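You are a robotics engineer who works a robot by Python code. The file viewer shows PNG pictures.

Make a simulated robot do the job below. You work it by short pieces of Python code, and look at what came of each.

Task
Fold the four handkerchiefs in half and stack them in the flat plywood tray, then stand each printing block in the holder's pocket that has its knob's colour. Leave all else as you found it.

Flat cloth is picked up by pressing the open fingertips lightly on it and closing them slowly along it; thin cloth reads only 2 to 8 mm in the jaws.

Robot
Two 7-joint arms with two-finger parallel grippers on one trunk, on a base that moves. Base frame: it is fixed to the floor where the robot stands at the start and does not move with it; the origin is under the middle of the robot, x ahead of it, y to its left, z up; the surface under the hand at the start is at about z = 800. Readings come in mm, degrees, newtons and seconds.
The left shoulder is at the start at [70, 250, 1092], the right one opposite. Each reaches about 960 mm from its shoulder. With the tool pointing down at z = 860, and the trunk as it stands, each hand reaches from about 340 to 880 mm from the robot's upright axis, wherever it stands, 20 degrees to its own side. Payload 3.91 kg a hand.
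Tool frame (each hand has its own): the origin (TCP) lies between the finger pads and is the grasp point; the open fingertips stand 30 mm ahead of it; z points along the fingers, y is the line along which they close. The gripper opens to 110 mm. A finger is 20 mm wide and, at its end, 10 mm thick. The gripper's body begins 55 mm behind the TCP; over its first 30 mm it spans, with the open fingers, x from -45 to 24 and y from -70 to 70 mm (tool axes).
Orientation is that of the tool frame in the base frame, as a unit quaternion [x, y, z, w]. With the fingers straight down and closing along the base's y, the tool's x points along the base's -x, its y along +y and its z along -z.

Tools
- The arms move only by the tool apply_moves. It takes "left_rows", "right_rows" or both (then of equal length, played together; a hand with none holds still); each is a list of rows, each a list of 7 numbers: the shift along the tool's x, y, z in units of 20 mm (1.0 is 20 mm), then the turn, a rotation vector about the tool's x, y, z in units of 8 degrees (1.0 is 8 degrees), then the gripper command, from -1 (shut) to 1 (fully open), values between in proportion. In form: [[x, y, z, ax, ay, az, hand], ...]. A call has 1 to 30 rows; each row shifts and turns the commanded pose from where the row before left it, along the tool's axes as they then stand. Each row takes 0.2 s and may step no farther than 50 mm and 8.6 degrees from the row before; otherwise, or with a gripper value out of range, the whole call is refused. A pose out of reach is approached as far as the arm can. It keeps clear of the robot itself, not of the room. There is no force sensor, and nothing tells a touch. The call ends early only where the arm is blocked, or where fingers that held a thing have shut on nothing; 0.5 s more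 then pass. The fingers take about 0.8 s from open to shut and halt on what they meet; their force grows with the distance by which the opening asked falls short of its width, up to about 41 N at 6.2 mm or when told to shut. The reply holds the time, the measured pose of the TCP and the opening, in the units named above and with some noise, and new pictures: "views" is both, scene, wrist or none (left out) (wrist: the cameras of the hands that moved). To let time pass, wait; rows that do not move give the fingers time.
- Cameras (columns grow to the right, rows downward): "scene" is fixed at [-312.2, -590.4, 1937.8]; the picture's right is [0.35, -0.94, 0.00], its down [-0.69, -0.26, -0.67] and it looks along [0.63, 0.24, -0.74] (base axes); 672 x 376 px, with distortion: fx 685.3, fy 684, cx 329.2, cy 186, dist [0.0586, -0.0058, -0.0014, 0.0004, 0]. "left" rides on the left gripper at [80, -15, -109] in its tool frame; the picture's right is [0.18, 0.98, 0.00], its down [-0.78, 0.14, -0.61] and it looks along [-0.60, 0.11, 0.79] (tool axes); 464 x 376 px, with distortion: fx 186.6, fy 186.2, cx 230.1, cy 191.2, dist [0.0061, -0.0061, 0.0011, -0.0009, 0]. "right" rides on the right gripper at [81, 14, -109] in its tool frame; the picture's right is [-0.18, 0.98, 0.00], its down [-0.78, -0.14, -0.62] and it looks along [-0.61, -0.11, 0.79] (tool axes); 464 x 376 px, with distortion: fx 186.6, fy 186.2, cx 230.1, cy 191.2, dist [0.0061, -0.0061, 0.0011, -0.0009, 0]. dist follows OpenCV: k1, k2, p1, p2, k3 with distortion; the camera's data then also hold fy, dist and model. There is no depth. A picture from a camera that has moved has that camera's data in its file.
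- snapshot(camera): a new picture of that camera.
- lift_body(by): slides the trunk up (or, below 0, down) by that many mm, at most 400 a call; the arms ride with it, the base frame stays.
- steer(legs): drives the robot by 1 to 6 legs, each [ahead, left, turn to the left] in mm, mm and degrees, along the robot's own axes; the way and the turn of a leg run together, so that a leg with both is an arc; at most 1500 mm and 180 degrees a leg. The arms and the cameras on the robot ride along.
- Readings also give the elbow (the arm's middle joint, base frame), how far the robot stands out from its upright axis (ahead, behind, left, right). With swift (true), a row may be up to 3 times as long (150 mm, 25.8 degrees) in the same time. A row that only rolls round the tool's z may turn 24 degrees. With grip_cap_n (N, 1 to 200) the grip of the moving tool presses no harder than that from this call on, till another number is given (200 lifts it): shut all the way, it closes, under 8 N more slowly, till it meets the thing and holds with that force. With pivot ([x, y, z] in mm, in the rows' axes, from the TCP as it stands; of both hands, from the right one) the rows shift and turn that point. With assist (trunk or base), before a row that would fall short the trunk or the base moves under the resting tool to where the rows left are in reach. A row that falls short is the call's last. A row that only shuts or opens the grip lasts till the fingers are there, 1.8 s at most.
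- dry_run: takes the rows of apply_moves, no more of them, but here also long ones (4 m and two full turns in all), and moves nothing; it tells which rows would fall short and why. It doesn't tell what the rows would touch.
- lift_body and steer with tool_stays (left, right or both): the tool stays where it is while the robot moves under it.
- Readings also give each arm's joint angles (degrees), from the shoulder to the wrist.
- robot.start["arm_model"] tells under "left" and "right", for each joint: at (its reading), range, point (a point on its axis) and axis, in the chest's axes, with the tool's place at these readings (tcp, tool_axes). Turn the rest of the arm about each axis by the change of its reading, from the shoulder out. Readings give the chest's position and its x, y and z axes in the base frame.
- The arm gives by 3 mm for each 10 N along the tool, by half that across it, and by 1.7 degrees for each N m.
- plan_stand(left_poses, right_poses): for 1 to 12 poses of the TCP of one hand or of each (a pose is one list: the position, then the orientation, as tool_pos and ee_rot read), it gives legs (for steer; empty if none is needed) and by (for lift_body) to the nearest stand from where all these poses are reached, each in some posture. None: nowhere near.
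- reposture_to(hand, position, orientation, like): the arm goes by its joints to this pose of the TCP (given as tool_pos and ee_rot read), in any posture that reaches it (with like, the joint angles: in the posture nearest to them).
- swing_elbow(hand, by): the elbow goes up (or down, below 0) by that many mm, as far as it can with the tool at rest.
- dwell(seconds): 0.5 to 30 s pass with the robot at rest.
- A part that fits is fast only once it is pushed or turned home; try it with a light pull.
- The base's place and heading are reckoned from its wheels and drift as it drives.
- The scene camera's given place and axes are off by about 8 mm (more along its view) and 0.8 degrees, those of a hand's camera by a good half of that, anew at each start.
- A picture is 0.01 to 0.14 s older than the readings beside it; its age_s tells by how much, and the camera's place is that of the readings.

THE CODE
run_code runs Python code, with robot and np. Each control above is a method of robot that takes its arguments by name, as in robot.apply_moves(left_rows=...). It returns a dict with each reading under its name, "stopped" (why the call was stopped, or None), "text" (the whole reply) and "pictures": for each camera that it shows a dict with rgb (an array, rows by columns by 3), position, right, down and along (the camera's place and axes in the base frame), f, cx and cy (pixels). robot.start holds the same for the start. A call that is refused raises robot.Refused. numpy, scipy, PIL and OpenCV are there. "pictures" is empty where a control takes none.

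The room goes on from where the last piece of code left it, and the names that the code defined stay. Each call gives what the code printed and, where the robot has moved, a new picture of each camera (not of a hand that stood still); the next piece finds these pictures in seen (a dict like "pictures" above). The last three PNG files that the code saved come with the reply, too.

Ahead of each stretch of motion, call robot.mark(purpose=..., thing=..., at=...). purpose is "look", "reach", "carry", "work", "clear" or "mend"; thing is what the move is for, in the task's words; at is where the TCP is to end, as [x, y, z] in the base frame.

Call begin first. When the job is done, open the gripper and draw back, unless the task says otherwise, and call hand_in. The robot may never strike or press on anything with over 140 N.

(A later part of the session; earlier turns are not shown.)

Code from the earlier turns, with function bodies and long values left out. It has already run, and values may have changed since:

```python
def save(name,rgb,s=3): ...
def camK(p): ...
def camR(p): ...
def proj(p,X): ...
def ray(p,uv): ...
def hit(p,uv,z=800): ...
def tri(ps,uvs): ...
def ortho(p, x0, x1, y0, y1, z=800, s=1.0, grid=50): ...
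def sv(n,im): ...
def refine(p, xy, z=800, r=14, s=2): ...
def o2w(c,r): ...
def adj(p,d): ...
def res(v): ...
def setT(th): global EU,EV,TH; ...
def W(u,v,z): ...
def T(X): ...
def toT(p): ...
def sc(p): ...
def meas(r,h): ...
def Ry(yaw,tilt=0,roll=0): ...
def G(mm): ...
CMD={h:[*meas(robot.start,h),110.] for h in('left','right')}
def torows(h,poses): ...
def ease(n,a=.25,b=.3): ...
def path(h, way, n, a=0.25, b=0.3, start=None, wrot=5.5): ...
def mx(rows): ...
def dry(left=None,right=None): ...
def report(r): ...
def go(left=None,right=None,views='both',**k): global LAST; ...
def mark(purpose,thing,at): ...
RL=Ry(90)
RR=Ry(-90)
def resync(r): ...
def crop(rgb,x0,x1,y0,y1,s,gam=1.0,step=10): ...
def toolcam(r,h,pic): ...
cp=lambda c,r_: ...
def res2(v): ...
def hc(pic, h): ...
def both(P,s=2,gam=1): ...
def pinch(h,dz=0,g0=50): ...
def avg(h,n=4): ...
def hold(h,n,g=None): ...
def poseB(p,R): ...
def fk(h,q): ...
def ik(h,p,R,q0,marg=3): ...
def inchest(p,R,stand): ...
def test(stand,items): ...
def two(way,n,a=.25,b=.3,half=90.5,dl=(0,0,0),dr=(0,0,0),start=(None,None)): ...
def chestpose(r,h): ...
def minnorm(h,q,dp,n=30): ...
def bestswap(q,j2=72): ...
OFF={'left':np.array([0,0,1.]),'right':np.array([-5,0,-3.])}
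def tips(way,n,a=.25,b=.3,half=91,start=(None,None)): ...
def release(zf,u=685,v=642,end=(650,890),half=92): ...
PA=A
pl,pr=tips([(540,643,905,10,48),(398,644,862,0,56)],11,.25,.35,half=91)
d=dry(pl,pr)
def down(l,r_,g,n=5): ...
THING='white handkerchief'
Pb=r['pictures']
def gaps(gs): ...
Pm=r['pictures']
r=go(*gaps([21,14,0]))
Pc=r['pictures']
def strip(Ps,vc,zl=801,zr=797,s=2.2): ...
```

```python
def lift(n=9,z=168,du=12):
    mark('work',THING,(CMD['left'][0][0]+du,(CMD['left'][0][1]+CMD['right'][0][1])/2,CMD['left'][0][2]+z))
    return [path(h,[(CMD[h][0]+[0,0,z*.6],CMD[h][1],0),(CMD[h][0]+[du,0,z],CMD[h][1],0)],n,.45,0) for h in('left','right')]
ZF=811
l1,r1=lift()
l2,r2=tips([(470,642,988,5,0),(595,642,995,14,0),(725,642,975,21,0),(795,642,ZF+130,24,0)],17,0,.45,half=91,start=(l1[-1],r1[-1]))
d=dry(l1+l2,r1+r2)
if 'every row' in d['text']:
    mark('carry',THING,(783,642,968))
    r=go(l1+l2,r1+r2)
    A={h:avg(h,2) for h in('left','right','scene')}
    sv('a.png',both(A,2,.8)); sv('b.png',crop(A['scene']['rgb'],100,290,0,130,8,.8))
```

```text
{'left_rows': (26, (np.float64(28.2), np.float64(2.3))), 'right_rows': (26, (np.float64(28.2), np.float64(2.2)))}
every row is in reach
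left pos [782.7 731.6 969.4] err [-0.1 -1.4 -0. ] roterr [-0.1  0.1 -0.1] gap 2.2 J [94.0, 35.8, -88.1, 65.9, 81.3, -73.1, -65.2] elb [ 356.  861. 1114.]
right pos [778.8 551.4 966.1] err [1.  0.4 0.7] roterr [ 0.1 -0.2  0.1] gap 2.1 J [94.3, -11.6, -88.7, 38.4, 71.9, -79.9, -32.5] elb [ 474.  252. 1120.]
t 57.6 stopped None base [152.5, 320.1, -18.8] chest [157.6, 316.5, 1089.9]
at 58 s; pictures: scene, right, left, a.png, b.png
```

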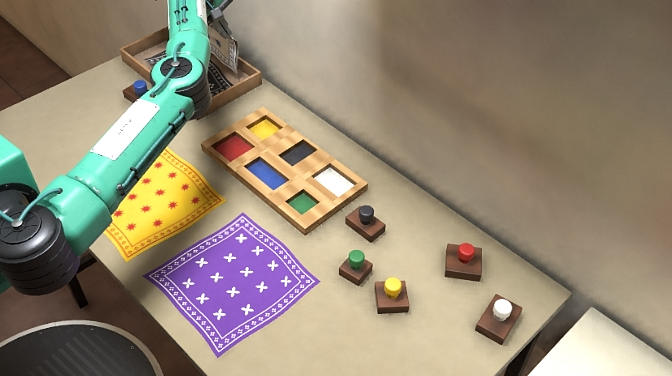

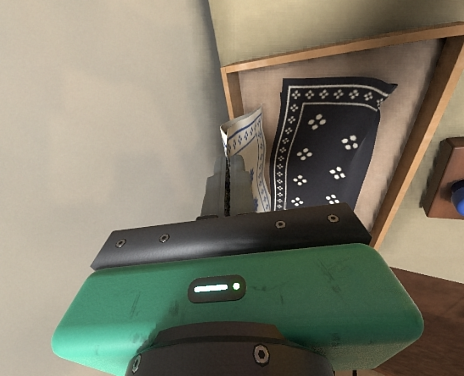

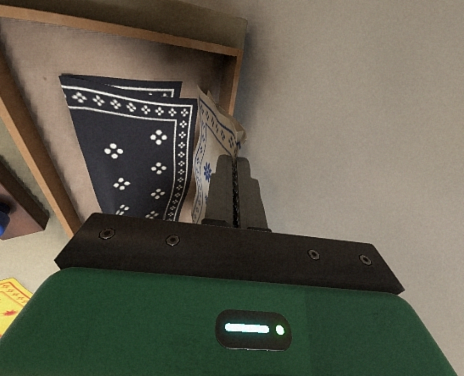

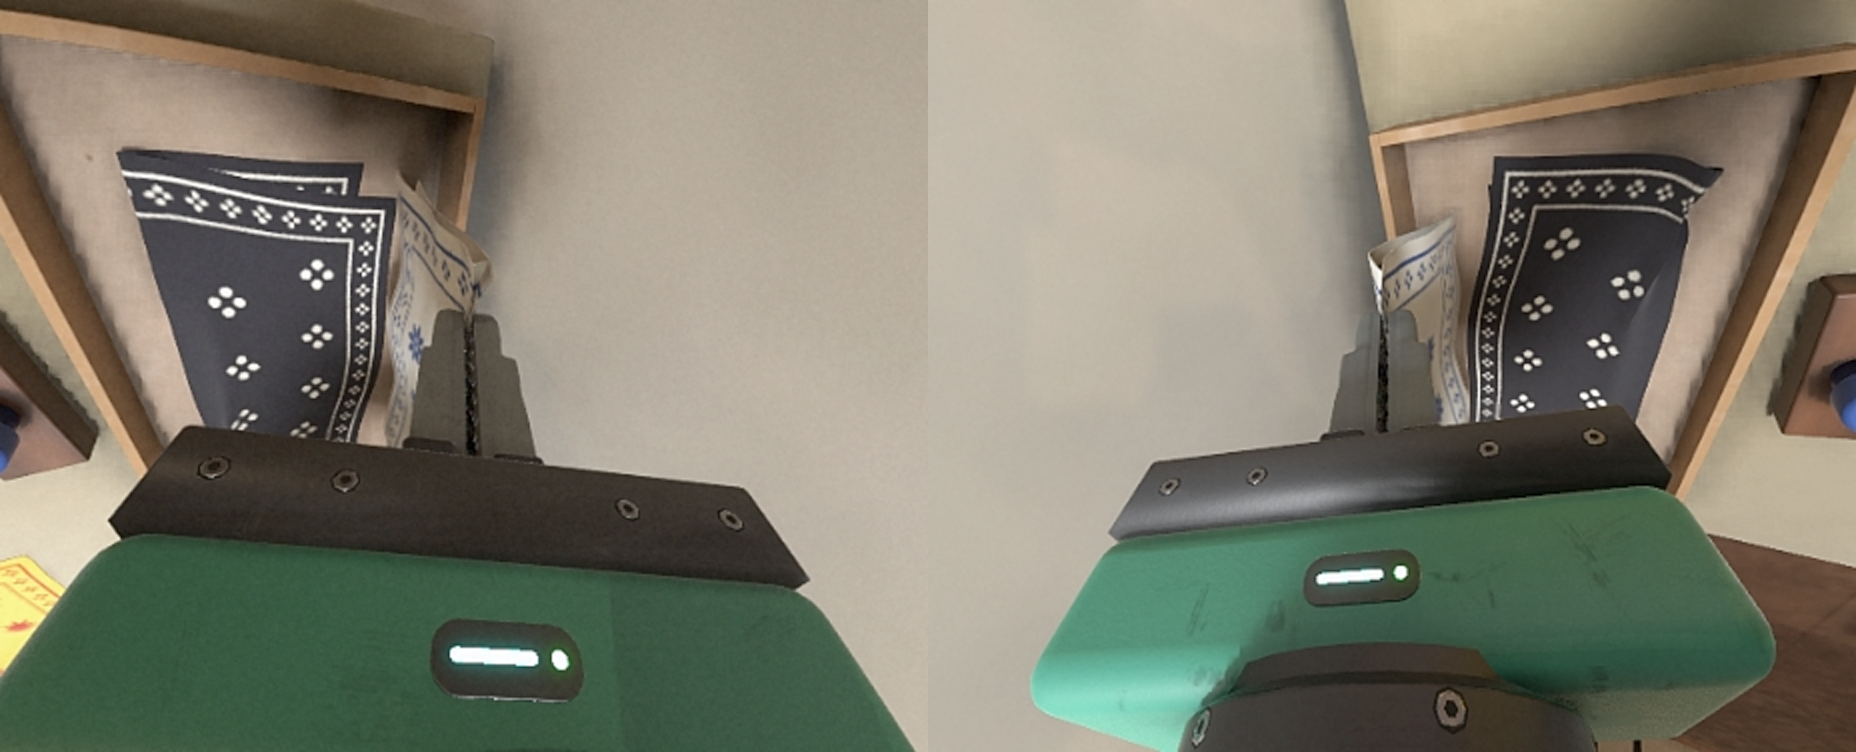

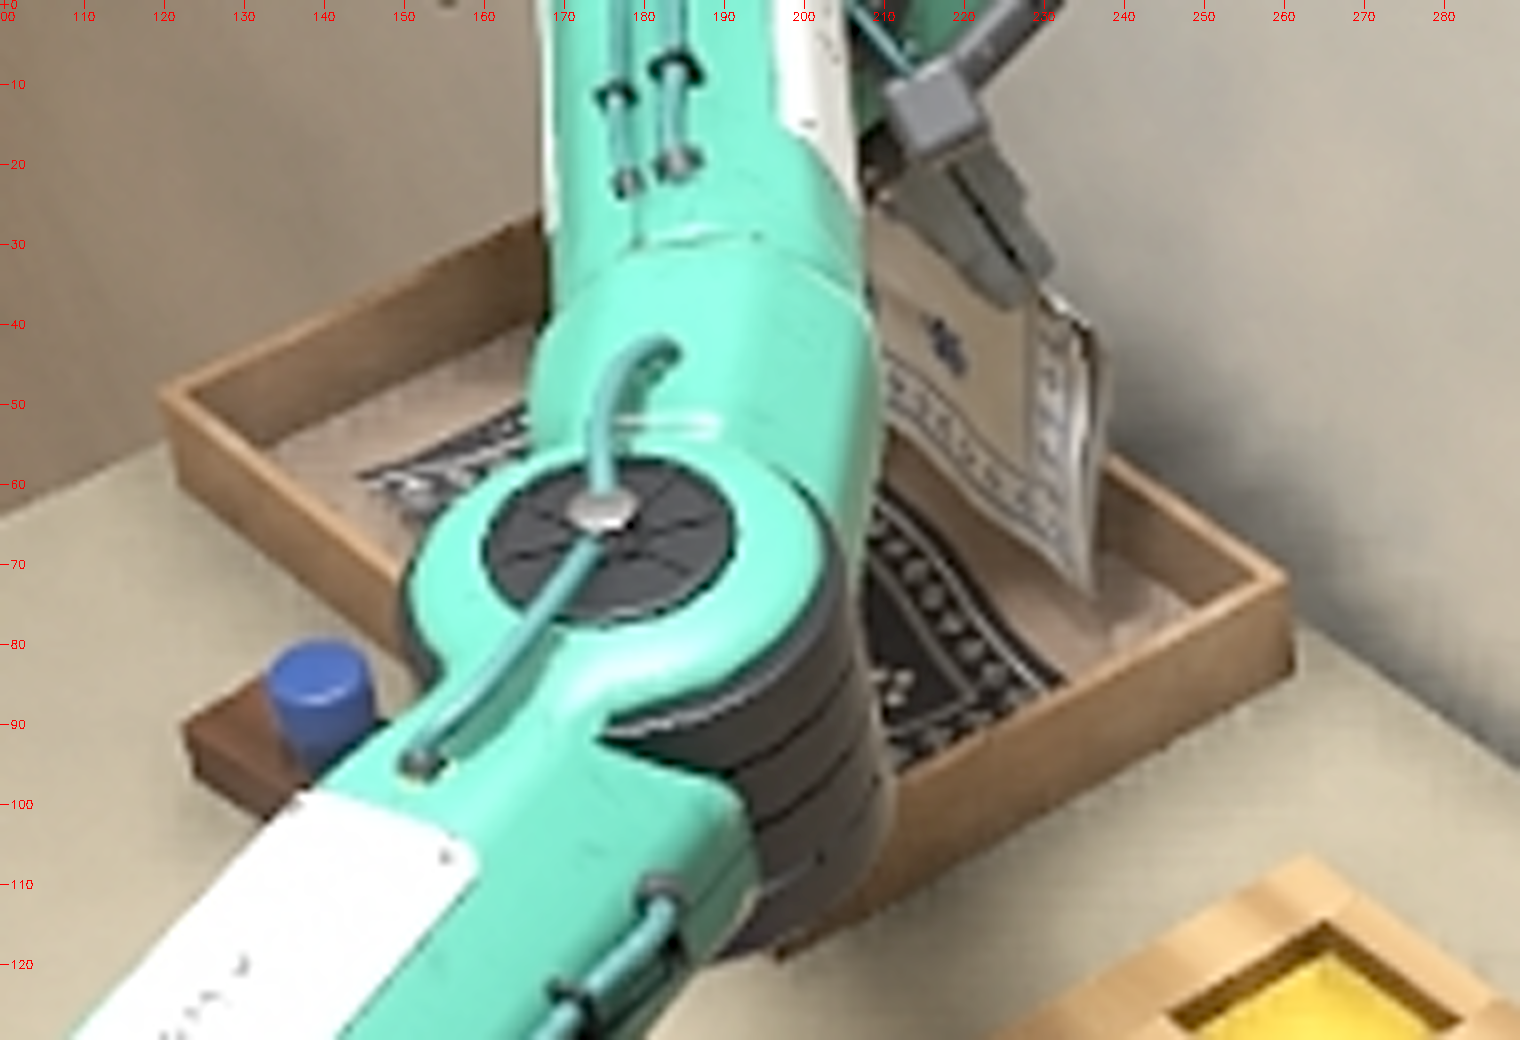

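```python
c1=hc(PA['right'],'right'); c2=hc(A['right'],'right')
for nm,a,b in(('row2 R',(223.3,158),(349.7,142.5)),('row2 M',(226,184),(336.8,172.5)),('row1 R',(194.5,140.5),(316.5,121.3)),('corner',(155.3,103.3),(283,77.8)),('fold R',(233,109.6),(397.3,83.3)),('mark5',(210.7,117.8),(368,96))):
    X,e=tri([c1,c2],[a,b]); print(nm,X-OFF['right'],np.round(e,1))
c1=hc(PA['left'],'left'); c2=hc(A['left'],'left')
for nm,a,b in(('row2 L',(240.5,166.5),(113.3,150.5)),('row1 L',(276.5,155.5),(158,136.7)),('up corner',(319.7,122.7),(197.5,98.5)),('low corner',(313.2,108),(181.5,81.5)),('fold L',(231,104.7),(58.5,75))):
    X,e=tri([c1,c2],[a,b]); print(nm,X-OFF['left'],np.round(e,1))
sv('b.png',np.hstack([ortho(hc(A[h],h),600,870,460,830,z,2.4) for h,z in(('left',808),('right',804))]))
```

```text
row2 R [695.13 590.   809.69] [0.8 0.8]
row2 M [702.16 638.65 806.37] [0.5 0.5]
row1 R [736.35 564.56 804.21] [0.4 0.4]
corner [778.81 510.79 803.5 ] [0.5 0.5]
fold R [667.26 524.96 815.28] [0.8 0.8]
mark5 [690.63 529.77 828.  ] [2.5 2.5]
row2 L [700.32 681.44 808.22] [0.4 0.4]
row1 L [753.75 698.38 806.95] [0.2 0.2]
up corner [803.44 749.2  807.75] [0.4 0.4]
low corner [783.68 765.97 806.1 ] [0.6 0.6]
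fold L [670.73 760.37 809.42] [0.5 0.5]
at 58 s; pictures: b.png
```

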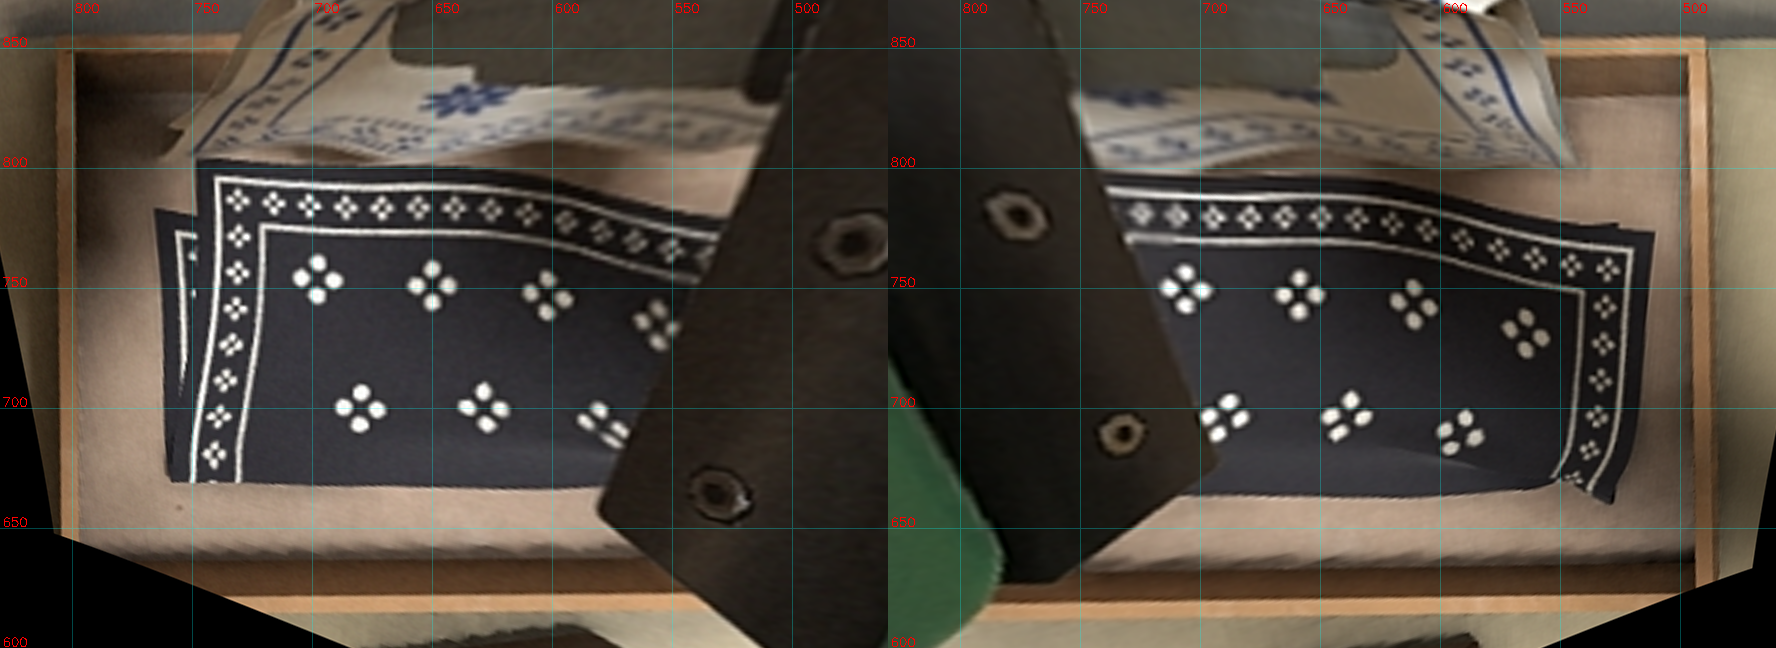

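```python
def lay(zf,u=687,v=642,half=91.5):
    return tips([(791,v,zf+107,24,0),(769,v,zf+86,24,0),(730,v,zf+48,23,0),(u,v,zf+17,22,0)],13,.2,.3,half=half)
ZF=809
mark('carry',THING,(675,642,ZF+45))
r=go(*lay(ZF))
A={h:avg(h,2) for h in('left','right')}
sv('a.png',both(A,2,.8))
```

```text
left pos [674.9 732.6 854.1] err [-0.8 -0.9 -0.7] roterr [ 0.  -0.1 -0.2] gap 2.1 J [86.3, 49.5, -92.9, 90.9, 73.6, -66.4, -51.4] elb [ 287.  927. 1071.]
right pos [670.4 551.2 850.8] err [-0.4  0.7 -0. ] roterr [ 0.1 -0.1  0.1] gap 2.1 J [87.6, -3.0, -96.1, 67.5, 68.0, -78.8, -9.8] elb [ 492.  194. 1072.]
t 61.5 stopped None base [152.5, 320.1, -18.8] chest [157.1, 316.8, 1090.0]
at 61 s; pictures: scene, right, left, a.png
```

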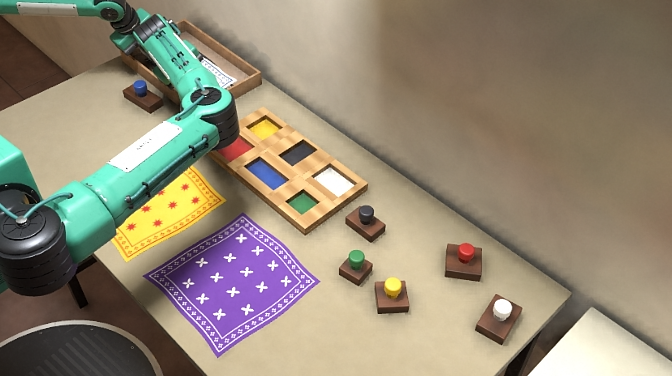

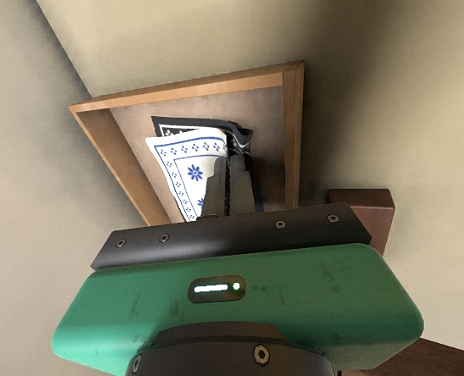

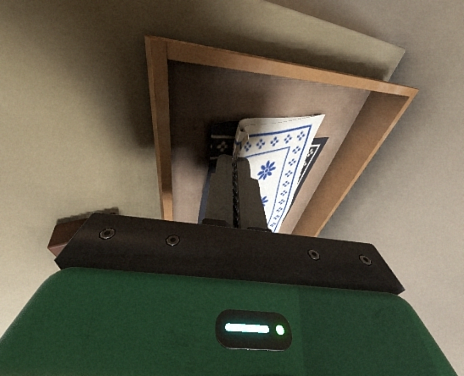

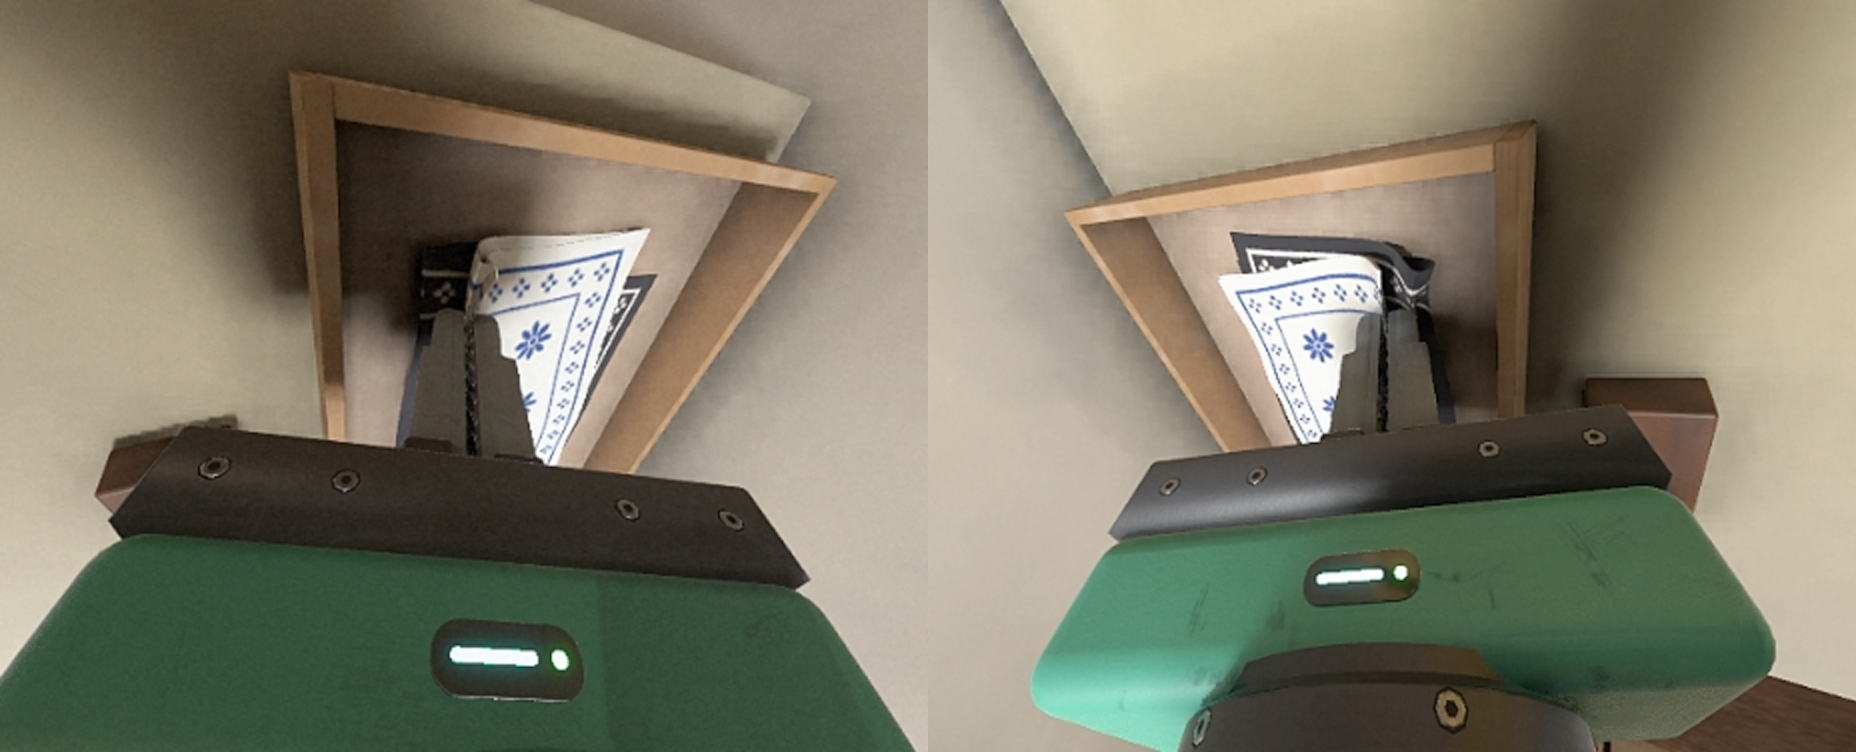

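```python
mark('clear',THING,(640,642,920))
r=go(*release(ZF,u=687,half=91.5))
A={h:avg(h,3) for h in('left','right')}; PW=A
sv('a.png',np.hstack([crop(A['left']['rgb'],200,330,90,230,7,.9),crop(A['right']['rgb'],140,270,90,230,7,.9)]))
sv('b.png',np.hstack([ortho(hc(A[h],h),600,870,460,830,z,2.4) for h,z in(('left',811),('right',807))]))
```

```text
left pos [640.  733.9 919.1] err [-0.7  0.4 -0.4] roterr [ 0.1 -0.1 -0.2] gap 33.2 J [91.4, 52.6, -89.9, 96.1, 79.5, -76.6, -51.7] elb [ 270.  939. 1096.]
right pos [635.  550.6 916.3] err [-0.7  0.1  0.8] roterr [ 0.2 -0.4 -0. ] gap 33.1 J [91.7, -1.7, -90.9, 73.2, 73.5, -86.6, -8.2] elb [ 494.  186. 1102.]
t 63.9 stopped None base [152.5, 320.1, -18.8] chest [156.7, 316.9, 1090.0]
at 64 s; pictures: scene, right, left, a.png, b.png
```

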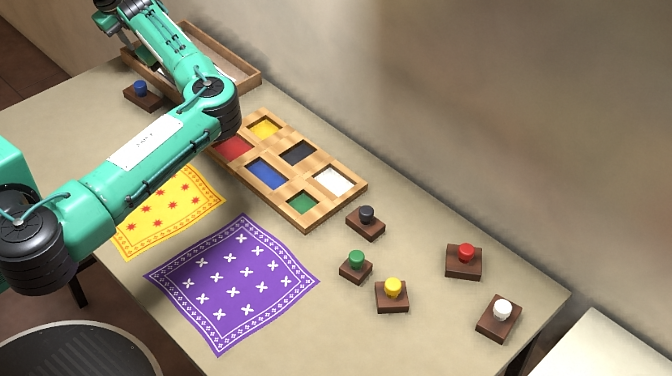

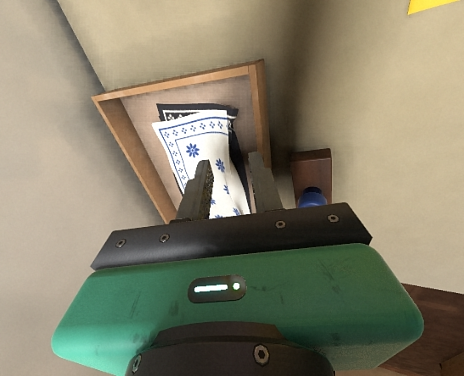

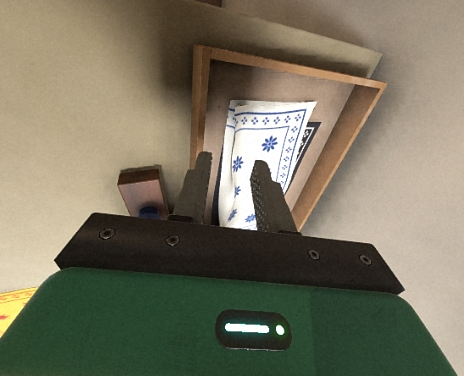

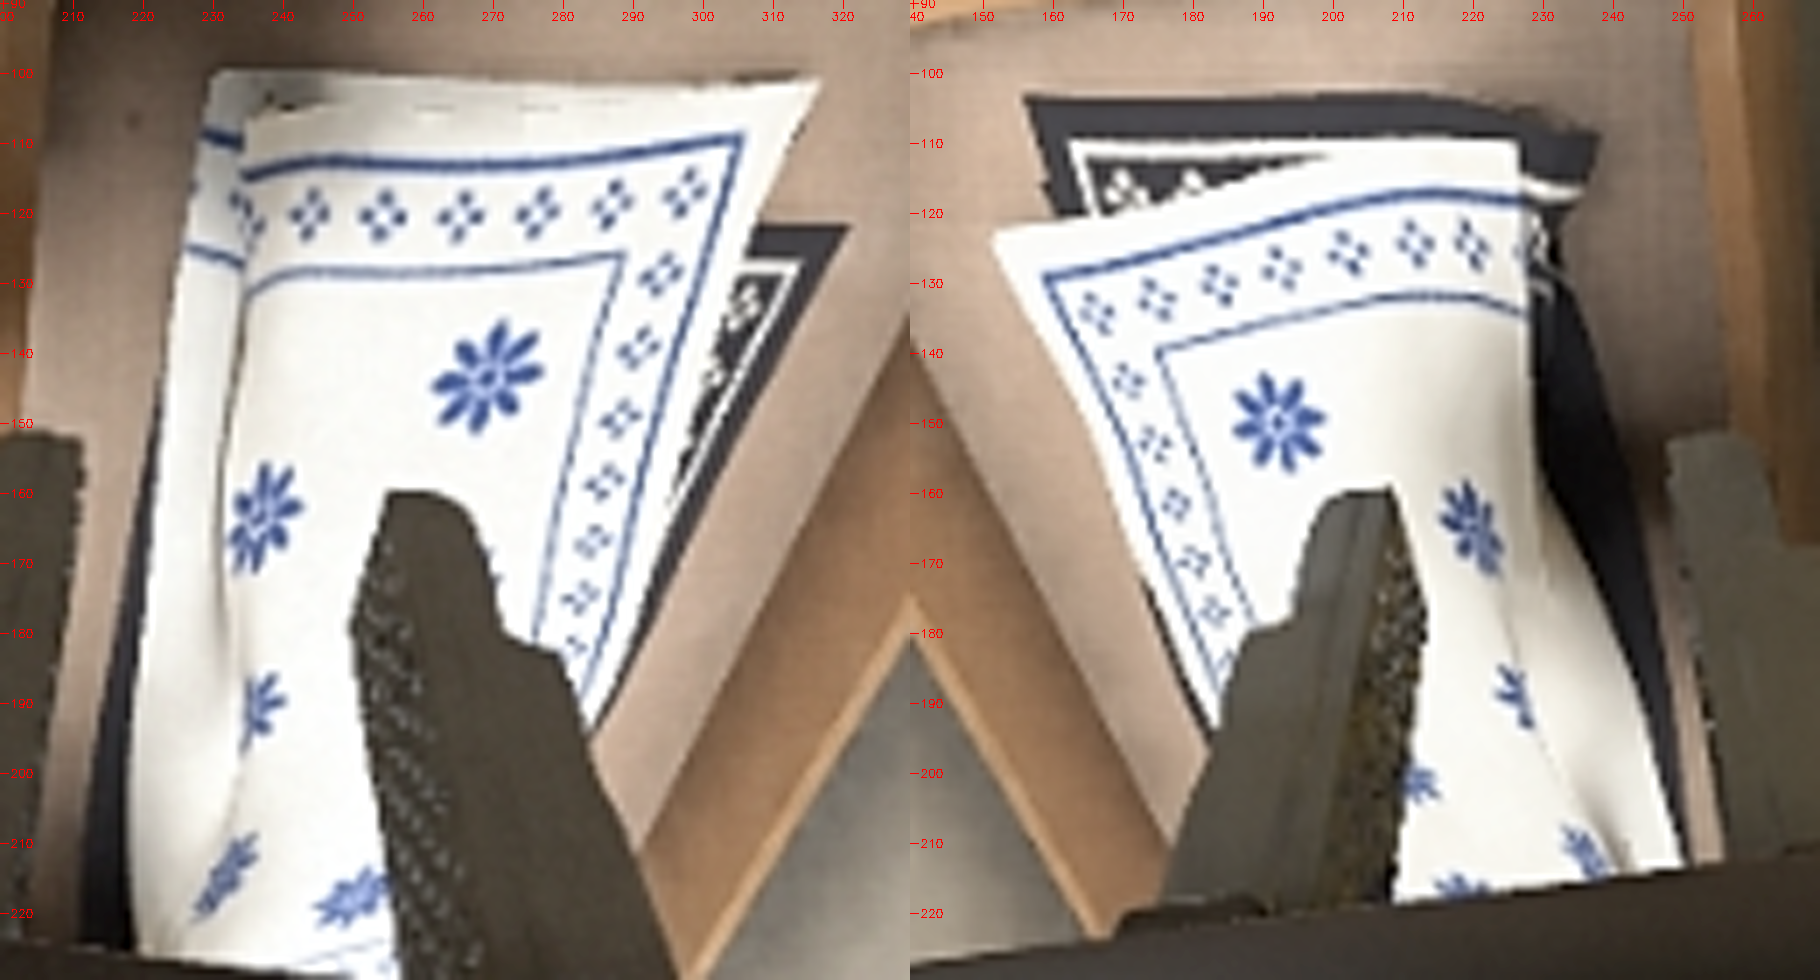

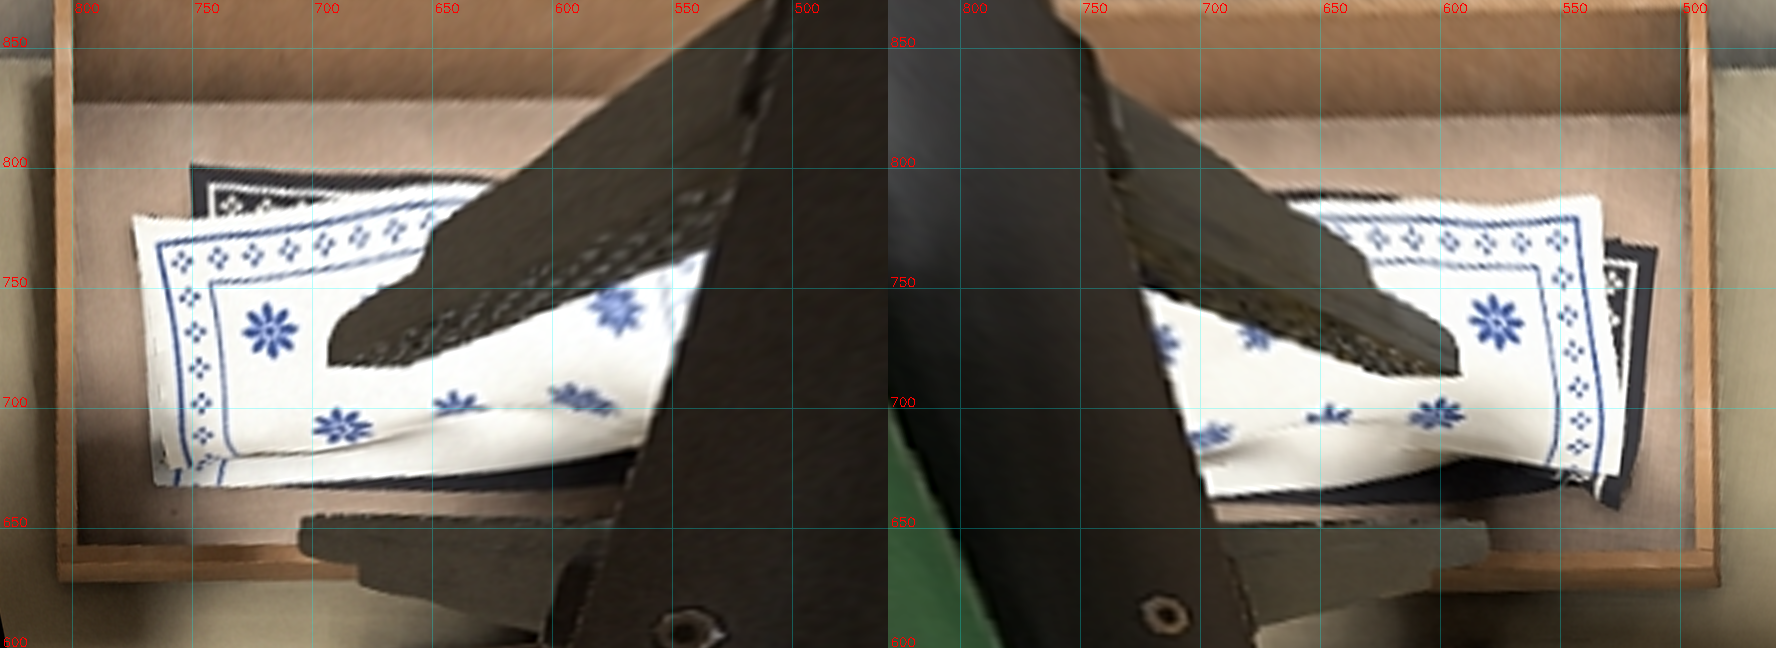

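```python
THING='yellow handkerchief'
mark('reach',THING,(397,342,892))
pl,pr=tips([(545,545,912,10,44),(440,400,895,3,54),(398,342,862,0,56)],14,.25,.35,half=91)
d=dry(pl,pr)
if 'every row' in d['text']:
    r=go(pl,pr)
    A={h:avg(h,2) for h in('left','right','scene')}
    sv('a.png',np.hstack([ortho(hc(A[h],h),230,570,175,515,z,2.4) for h,z in(('left',801),('right',797))]))
    sv('b.png',crop(A['scene']['rgb'],100,290,0,130,8,.9))
```

```text
{'left_rows': (14, (np.float64(37.4), np.float64(2.1))), 'right_rows': (14, (np.float64(37.3), np.float64(2.1)))}
every row is in reach
left pos [396.2 433.6 892.1] err [-1.8  0.6 -0.9] roterr [ 0.1 -0.1  0.1] gap 57.2 J [89.9, 25.9, -92.1, 125.8, 88.4, -88.4, 3.7] elb [ 396.  803. 1095.]
right pos [392.6 251.3 887.9] err [-0.4  0.3 -1.1] roterr [ 0.2 -0.1 -0. ] gap 57.1 J [84.0, 43.8, -87.1, 137.0, 85.8, -92.2, 9.3] elb [ 429. -118. 1066.]
t 68.0 stopped None base [152.5, 320.1, -18.8] chest [155.3, 315.0, 1096.4]
at 68 s; pictures: scene, right, left, a.png, b.png
```

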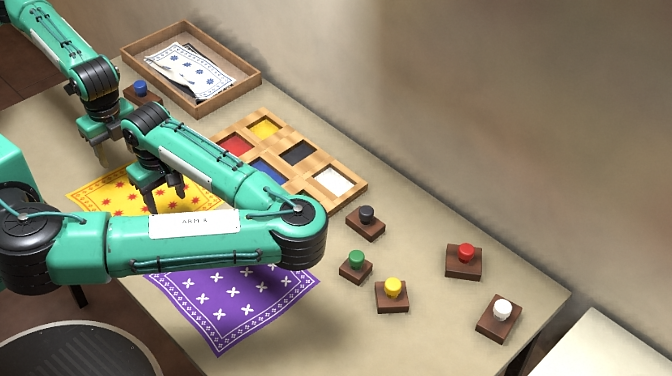

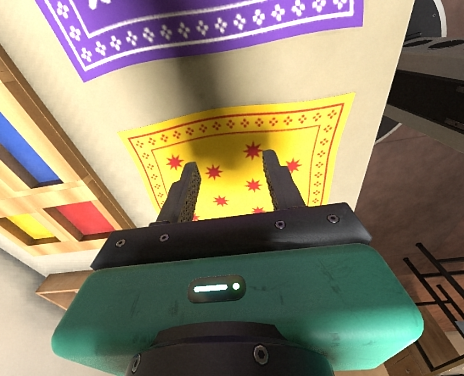

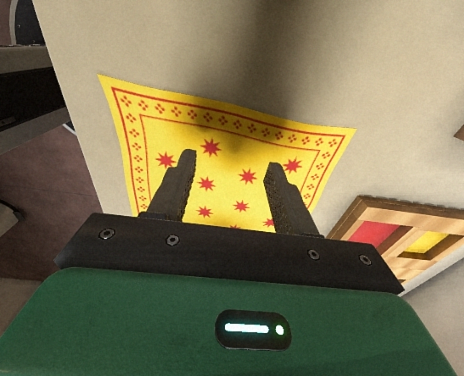

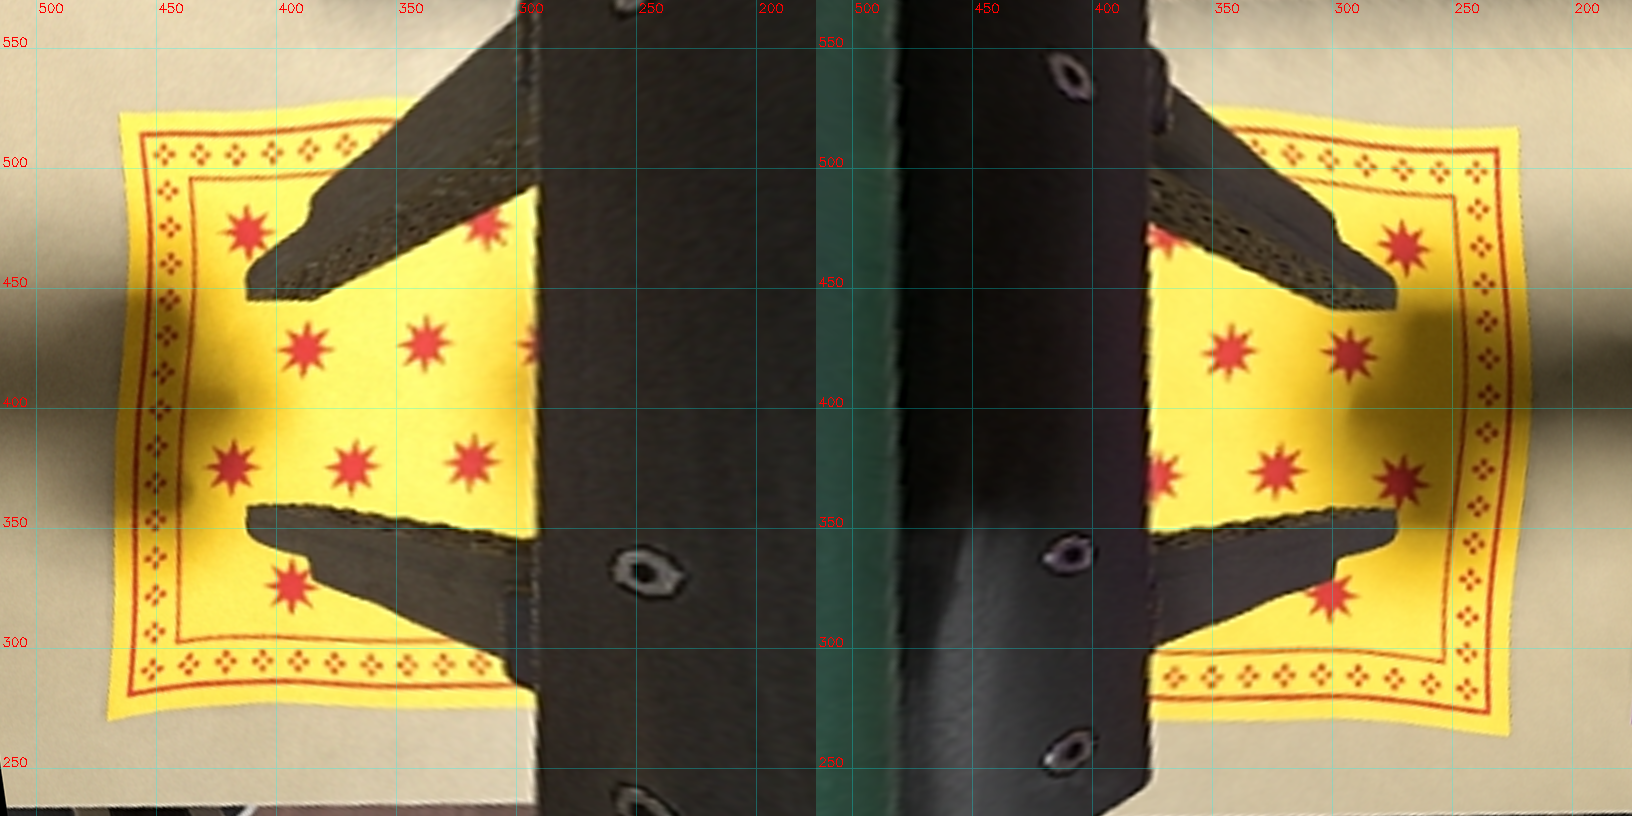

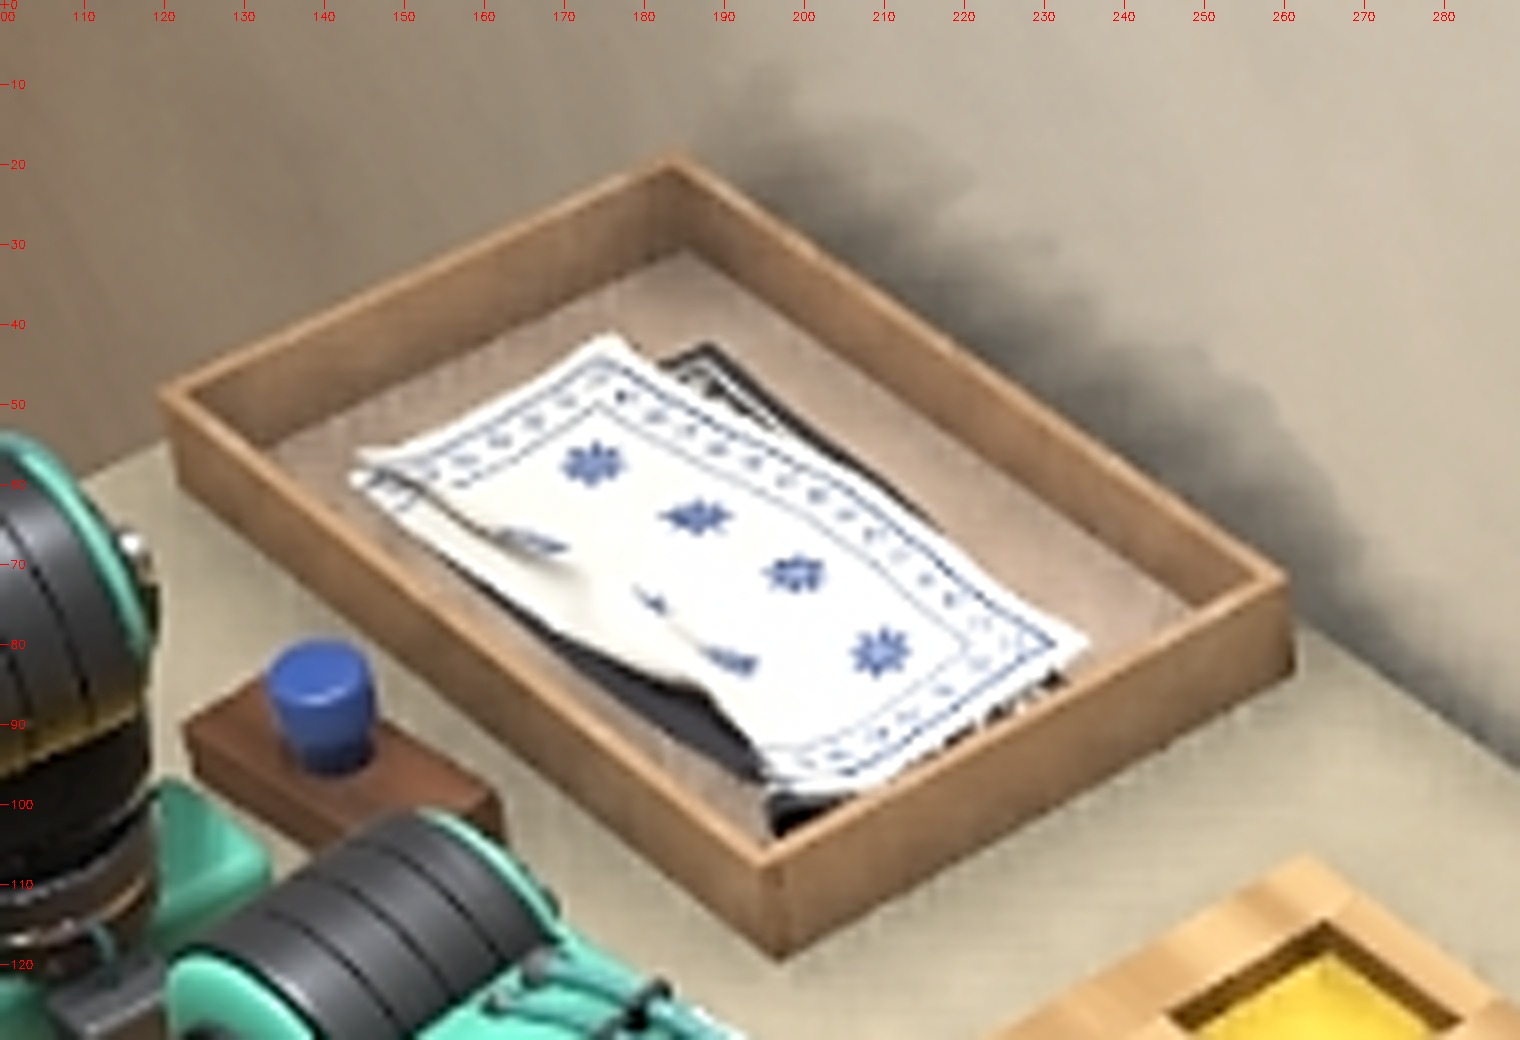

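```python
r=down((400.5,433.3,830.8),(392.8,250.3,828.5),56); Pb=r['pictures']
lag=[meas(r,h)[0][2]-CMD[h][0][2] for h in('left','right')]; print(lag)
if min(lag)>1.8:
    mark('work',THING,(396,342,831))
    r=go(*gaps([49,42,35,28,21,14,0])); Pc=r['pictures']
    sv('a.png',strip((Pb,Pc),342,s=3))
```

```text
left pos [398.2 433.6 833.6] err [-2.3  0.3  2.8] roterr [-0.1 -0.1 -0. ] gap 54.9 J [84.4, 25.8, -96.8, 124.1, 80.4, -85.3, 2.8] elb [ 394.  802. 1059.]
right pos [391.1 250.9 830.9] err [-1.7  0.6  2.4] roterr [-0.1  0.2  0.2] gap 54.2 J [77.8, 43.6, -91.8, 135.4, 76.7, -89.2, 8.1] elb [ 423. -117. 1032.]
t 69.6 stopped None base [152.5, 320.1, -18.8] chest [153.9, 315.6, 1096.8]
[np.float64(2.800000000000068), np.float64(2.3999999999999773)]
left pos [399.4 433.3 833.8] err [-1.1 -0.   3. ] roterr [ 0.  0. -0.] gap 19.4 J [84.4, 25.7, -96.7, 124.0, 80.5, -85.3, 2.7] elb [ 394.  802. 1059.]
right pos [391.8 251.7 831.1] err [-1.   1.4  2.6] roterr [ 0.2  0.5 -0.2] gap 21.7 J [77.7, 43.8, -91.5, 135.4, 77.0, -89.0, 8.1] elb [ 423. -119. 1032.]
t 72.4 stopped stopped in row 5 (left hand): the held thing left the tool; the commanded pose is now the measured one base [152.5, 320.1, -18.8] chest [154.8, 315.2, 1096.3]
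time_s: 72.4
left_tool_pos: [545.1, 223.9, 833.8]
left_ee_rot: [0.843, 0.537, 0.0, 0.0]
left_finger_gap: 19.4
left_joint angles: [84.4, 25.7, -96.7, 124.0, 80.5, -85.3, 2.7]
left_elbow: [696.0, 560.9, 1059.1]
right_tool_pos: [461.5, 62.5, 831.1]
right_ee_rot: [-0.536, 0.844, 0.005, -0.001]
right_finger_gap: 21.7
right_joint angles: [77.7, 43.8, -91.5, 135.4, 77.0, -89.0, 8.1]
right_elbow: [333.1, -286.2, 1032.0]
left joints allow a turn about the tool's z of: [170.0, -180.0]
right joints allow a turn about the tool's z of: [170.0, -180.0]
trunk travel left (down, up): [-532.0, 408.0]
robot x, y, heading: [152.5, 320.1, -18.8]
stands out: [510.0, 290.0, 470.0, 580.0]
chest position: [154.8, 315.2, 1096.3]
chest axes: [[0.9471, -0.3209, -0.0031], [0.3209, 0.9471, 0.0004], [0.0028, -0.0014, 1.0]]
stopped in row 5 (left hand): the held thing left the tool; the commanded pose is now the measured one
at 72 s; pictures: scene, right, left, a.png
```

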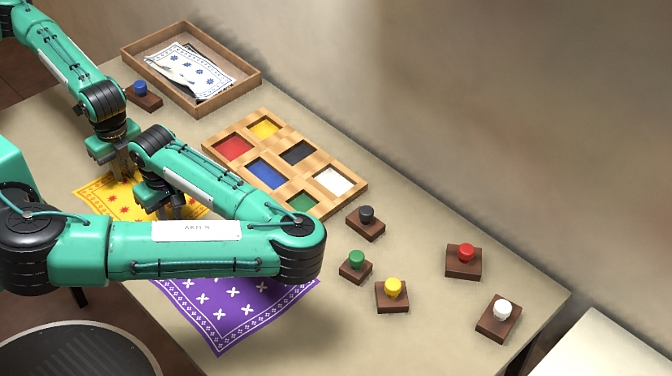

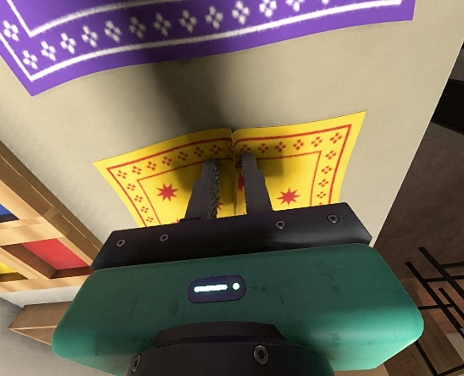

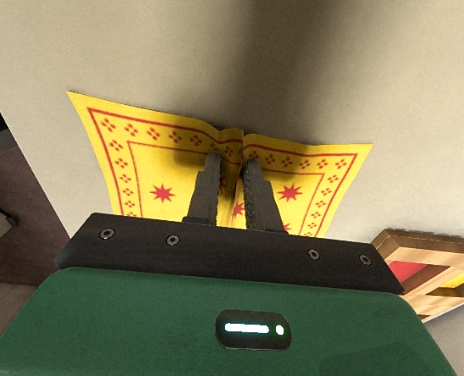

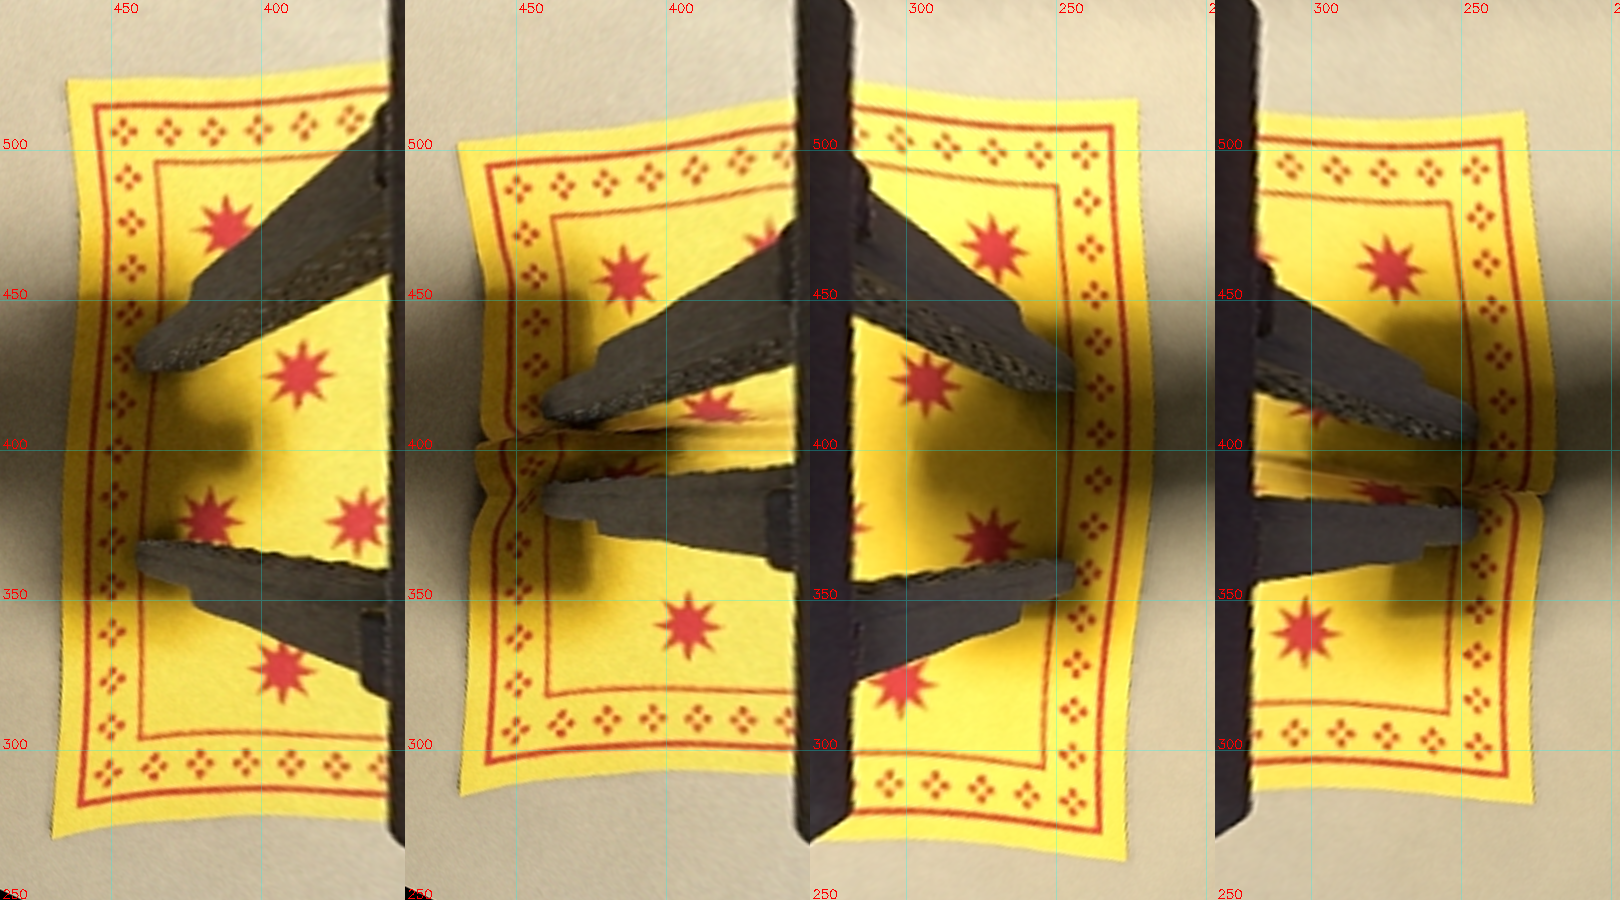

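```python
resync(r)
CMD['left'][1]=meas(r,'left')[1]
pl=[(CMD['left'][0]+[0,0,-3.5],RL,g) for g in(20,14,0)]; pr=[(CMD['right'][0]+[0,0,-4.2],RR,g) for g in(21,14,0)]
r=go(pl,pr); Pc2=r['pictures']
sv('a.png',strip((Pc,Pc2),342,s=3))
```

```text
left pos [398.3 433.  833.6] err [-1.1 -0.3  3.3] roterr [-0.  -0.3 -0.1] gap 2.2 J [84.3, 25.7, -96.7, 124.0, 80.2, -85.3, 2.7] elb [ 394.  802. 1058.]
right pos [389.5 251.3 831.1] err [-2.4 -0.3  4.2] roterr [ 0.1 -0.1  0.4] gap 1.8 J [77.6, 43.7, -91.7, 135.7, 76.3, -89.2, 8.1] elb [ 423. -117. 1031.]
t 73.6 stopped None base [152.5, 320.2, -18.8] chest [153.4, 316.1, 1096.5]
at 74 s; pictures: scene, right, left, a.png
```

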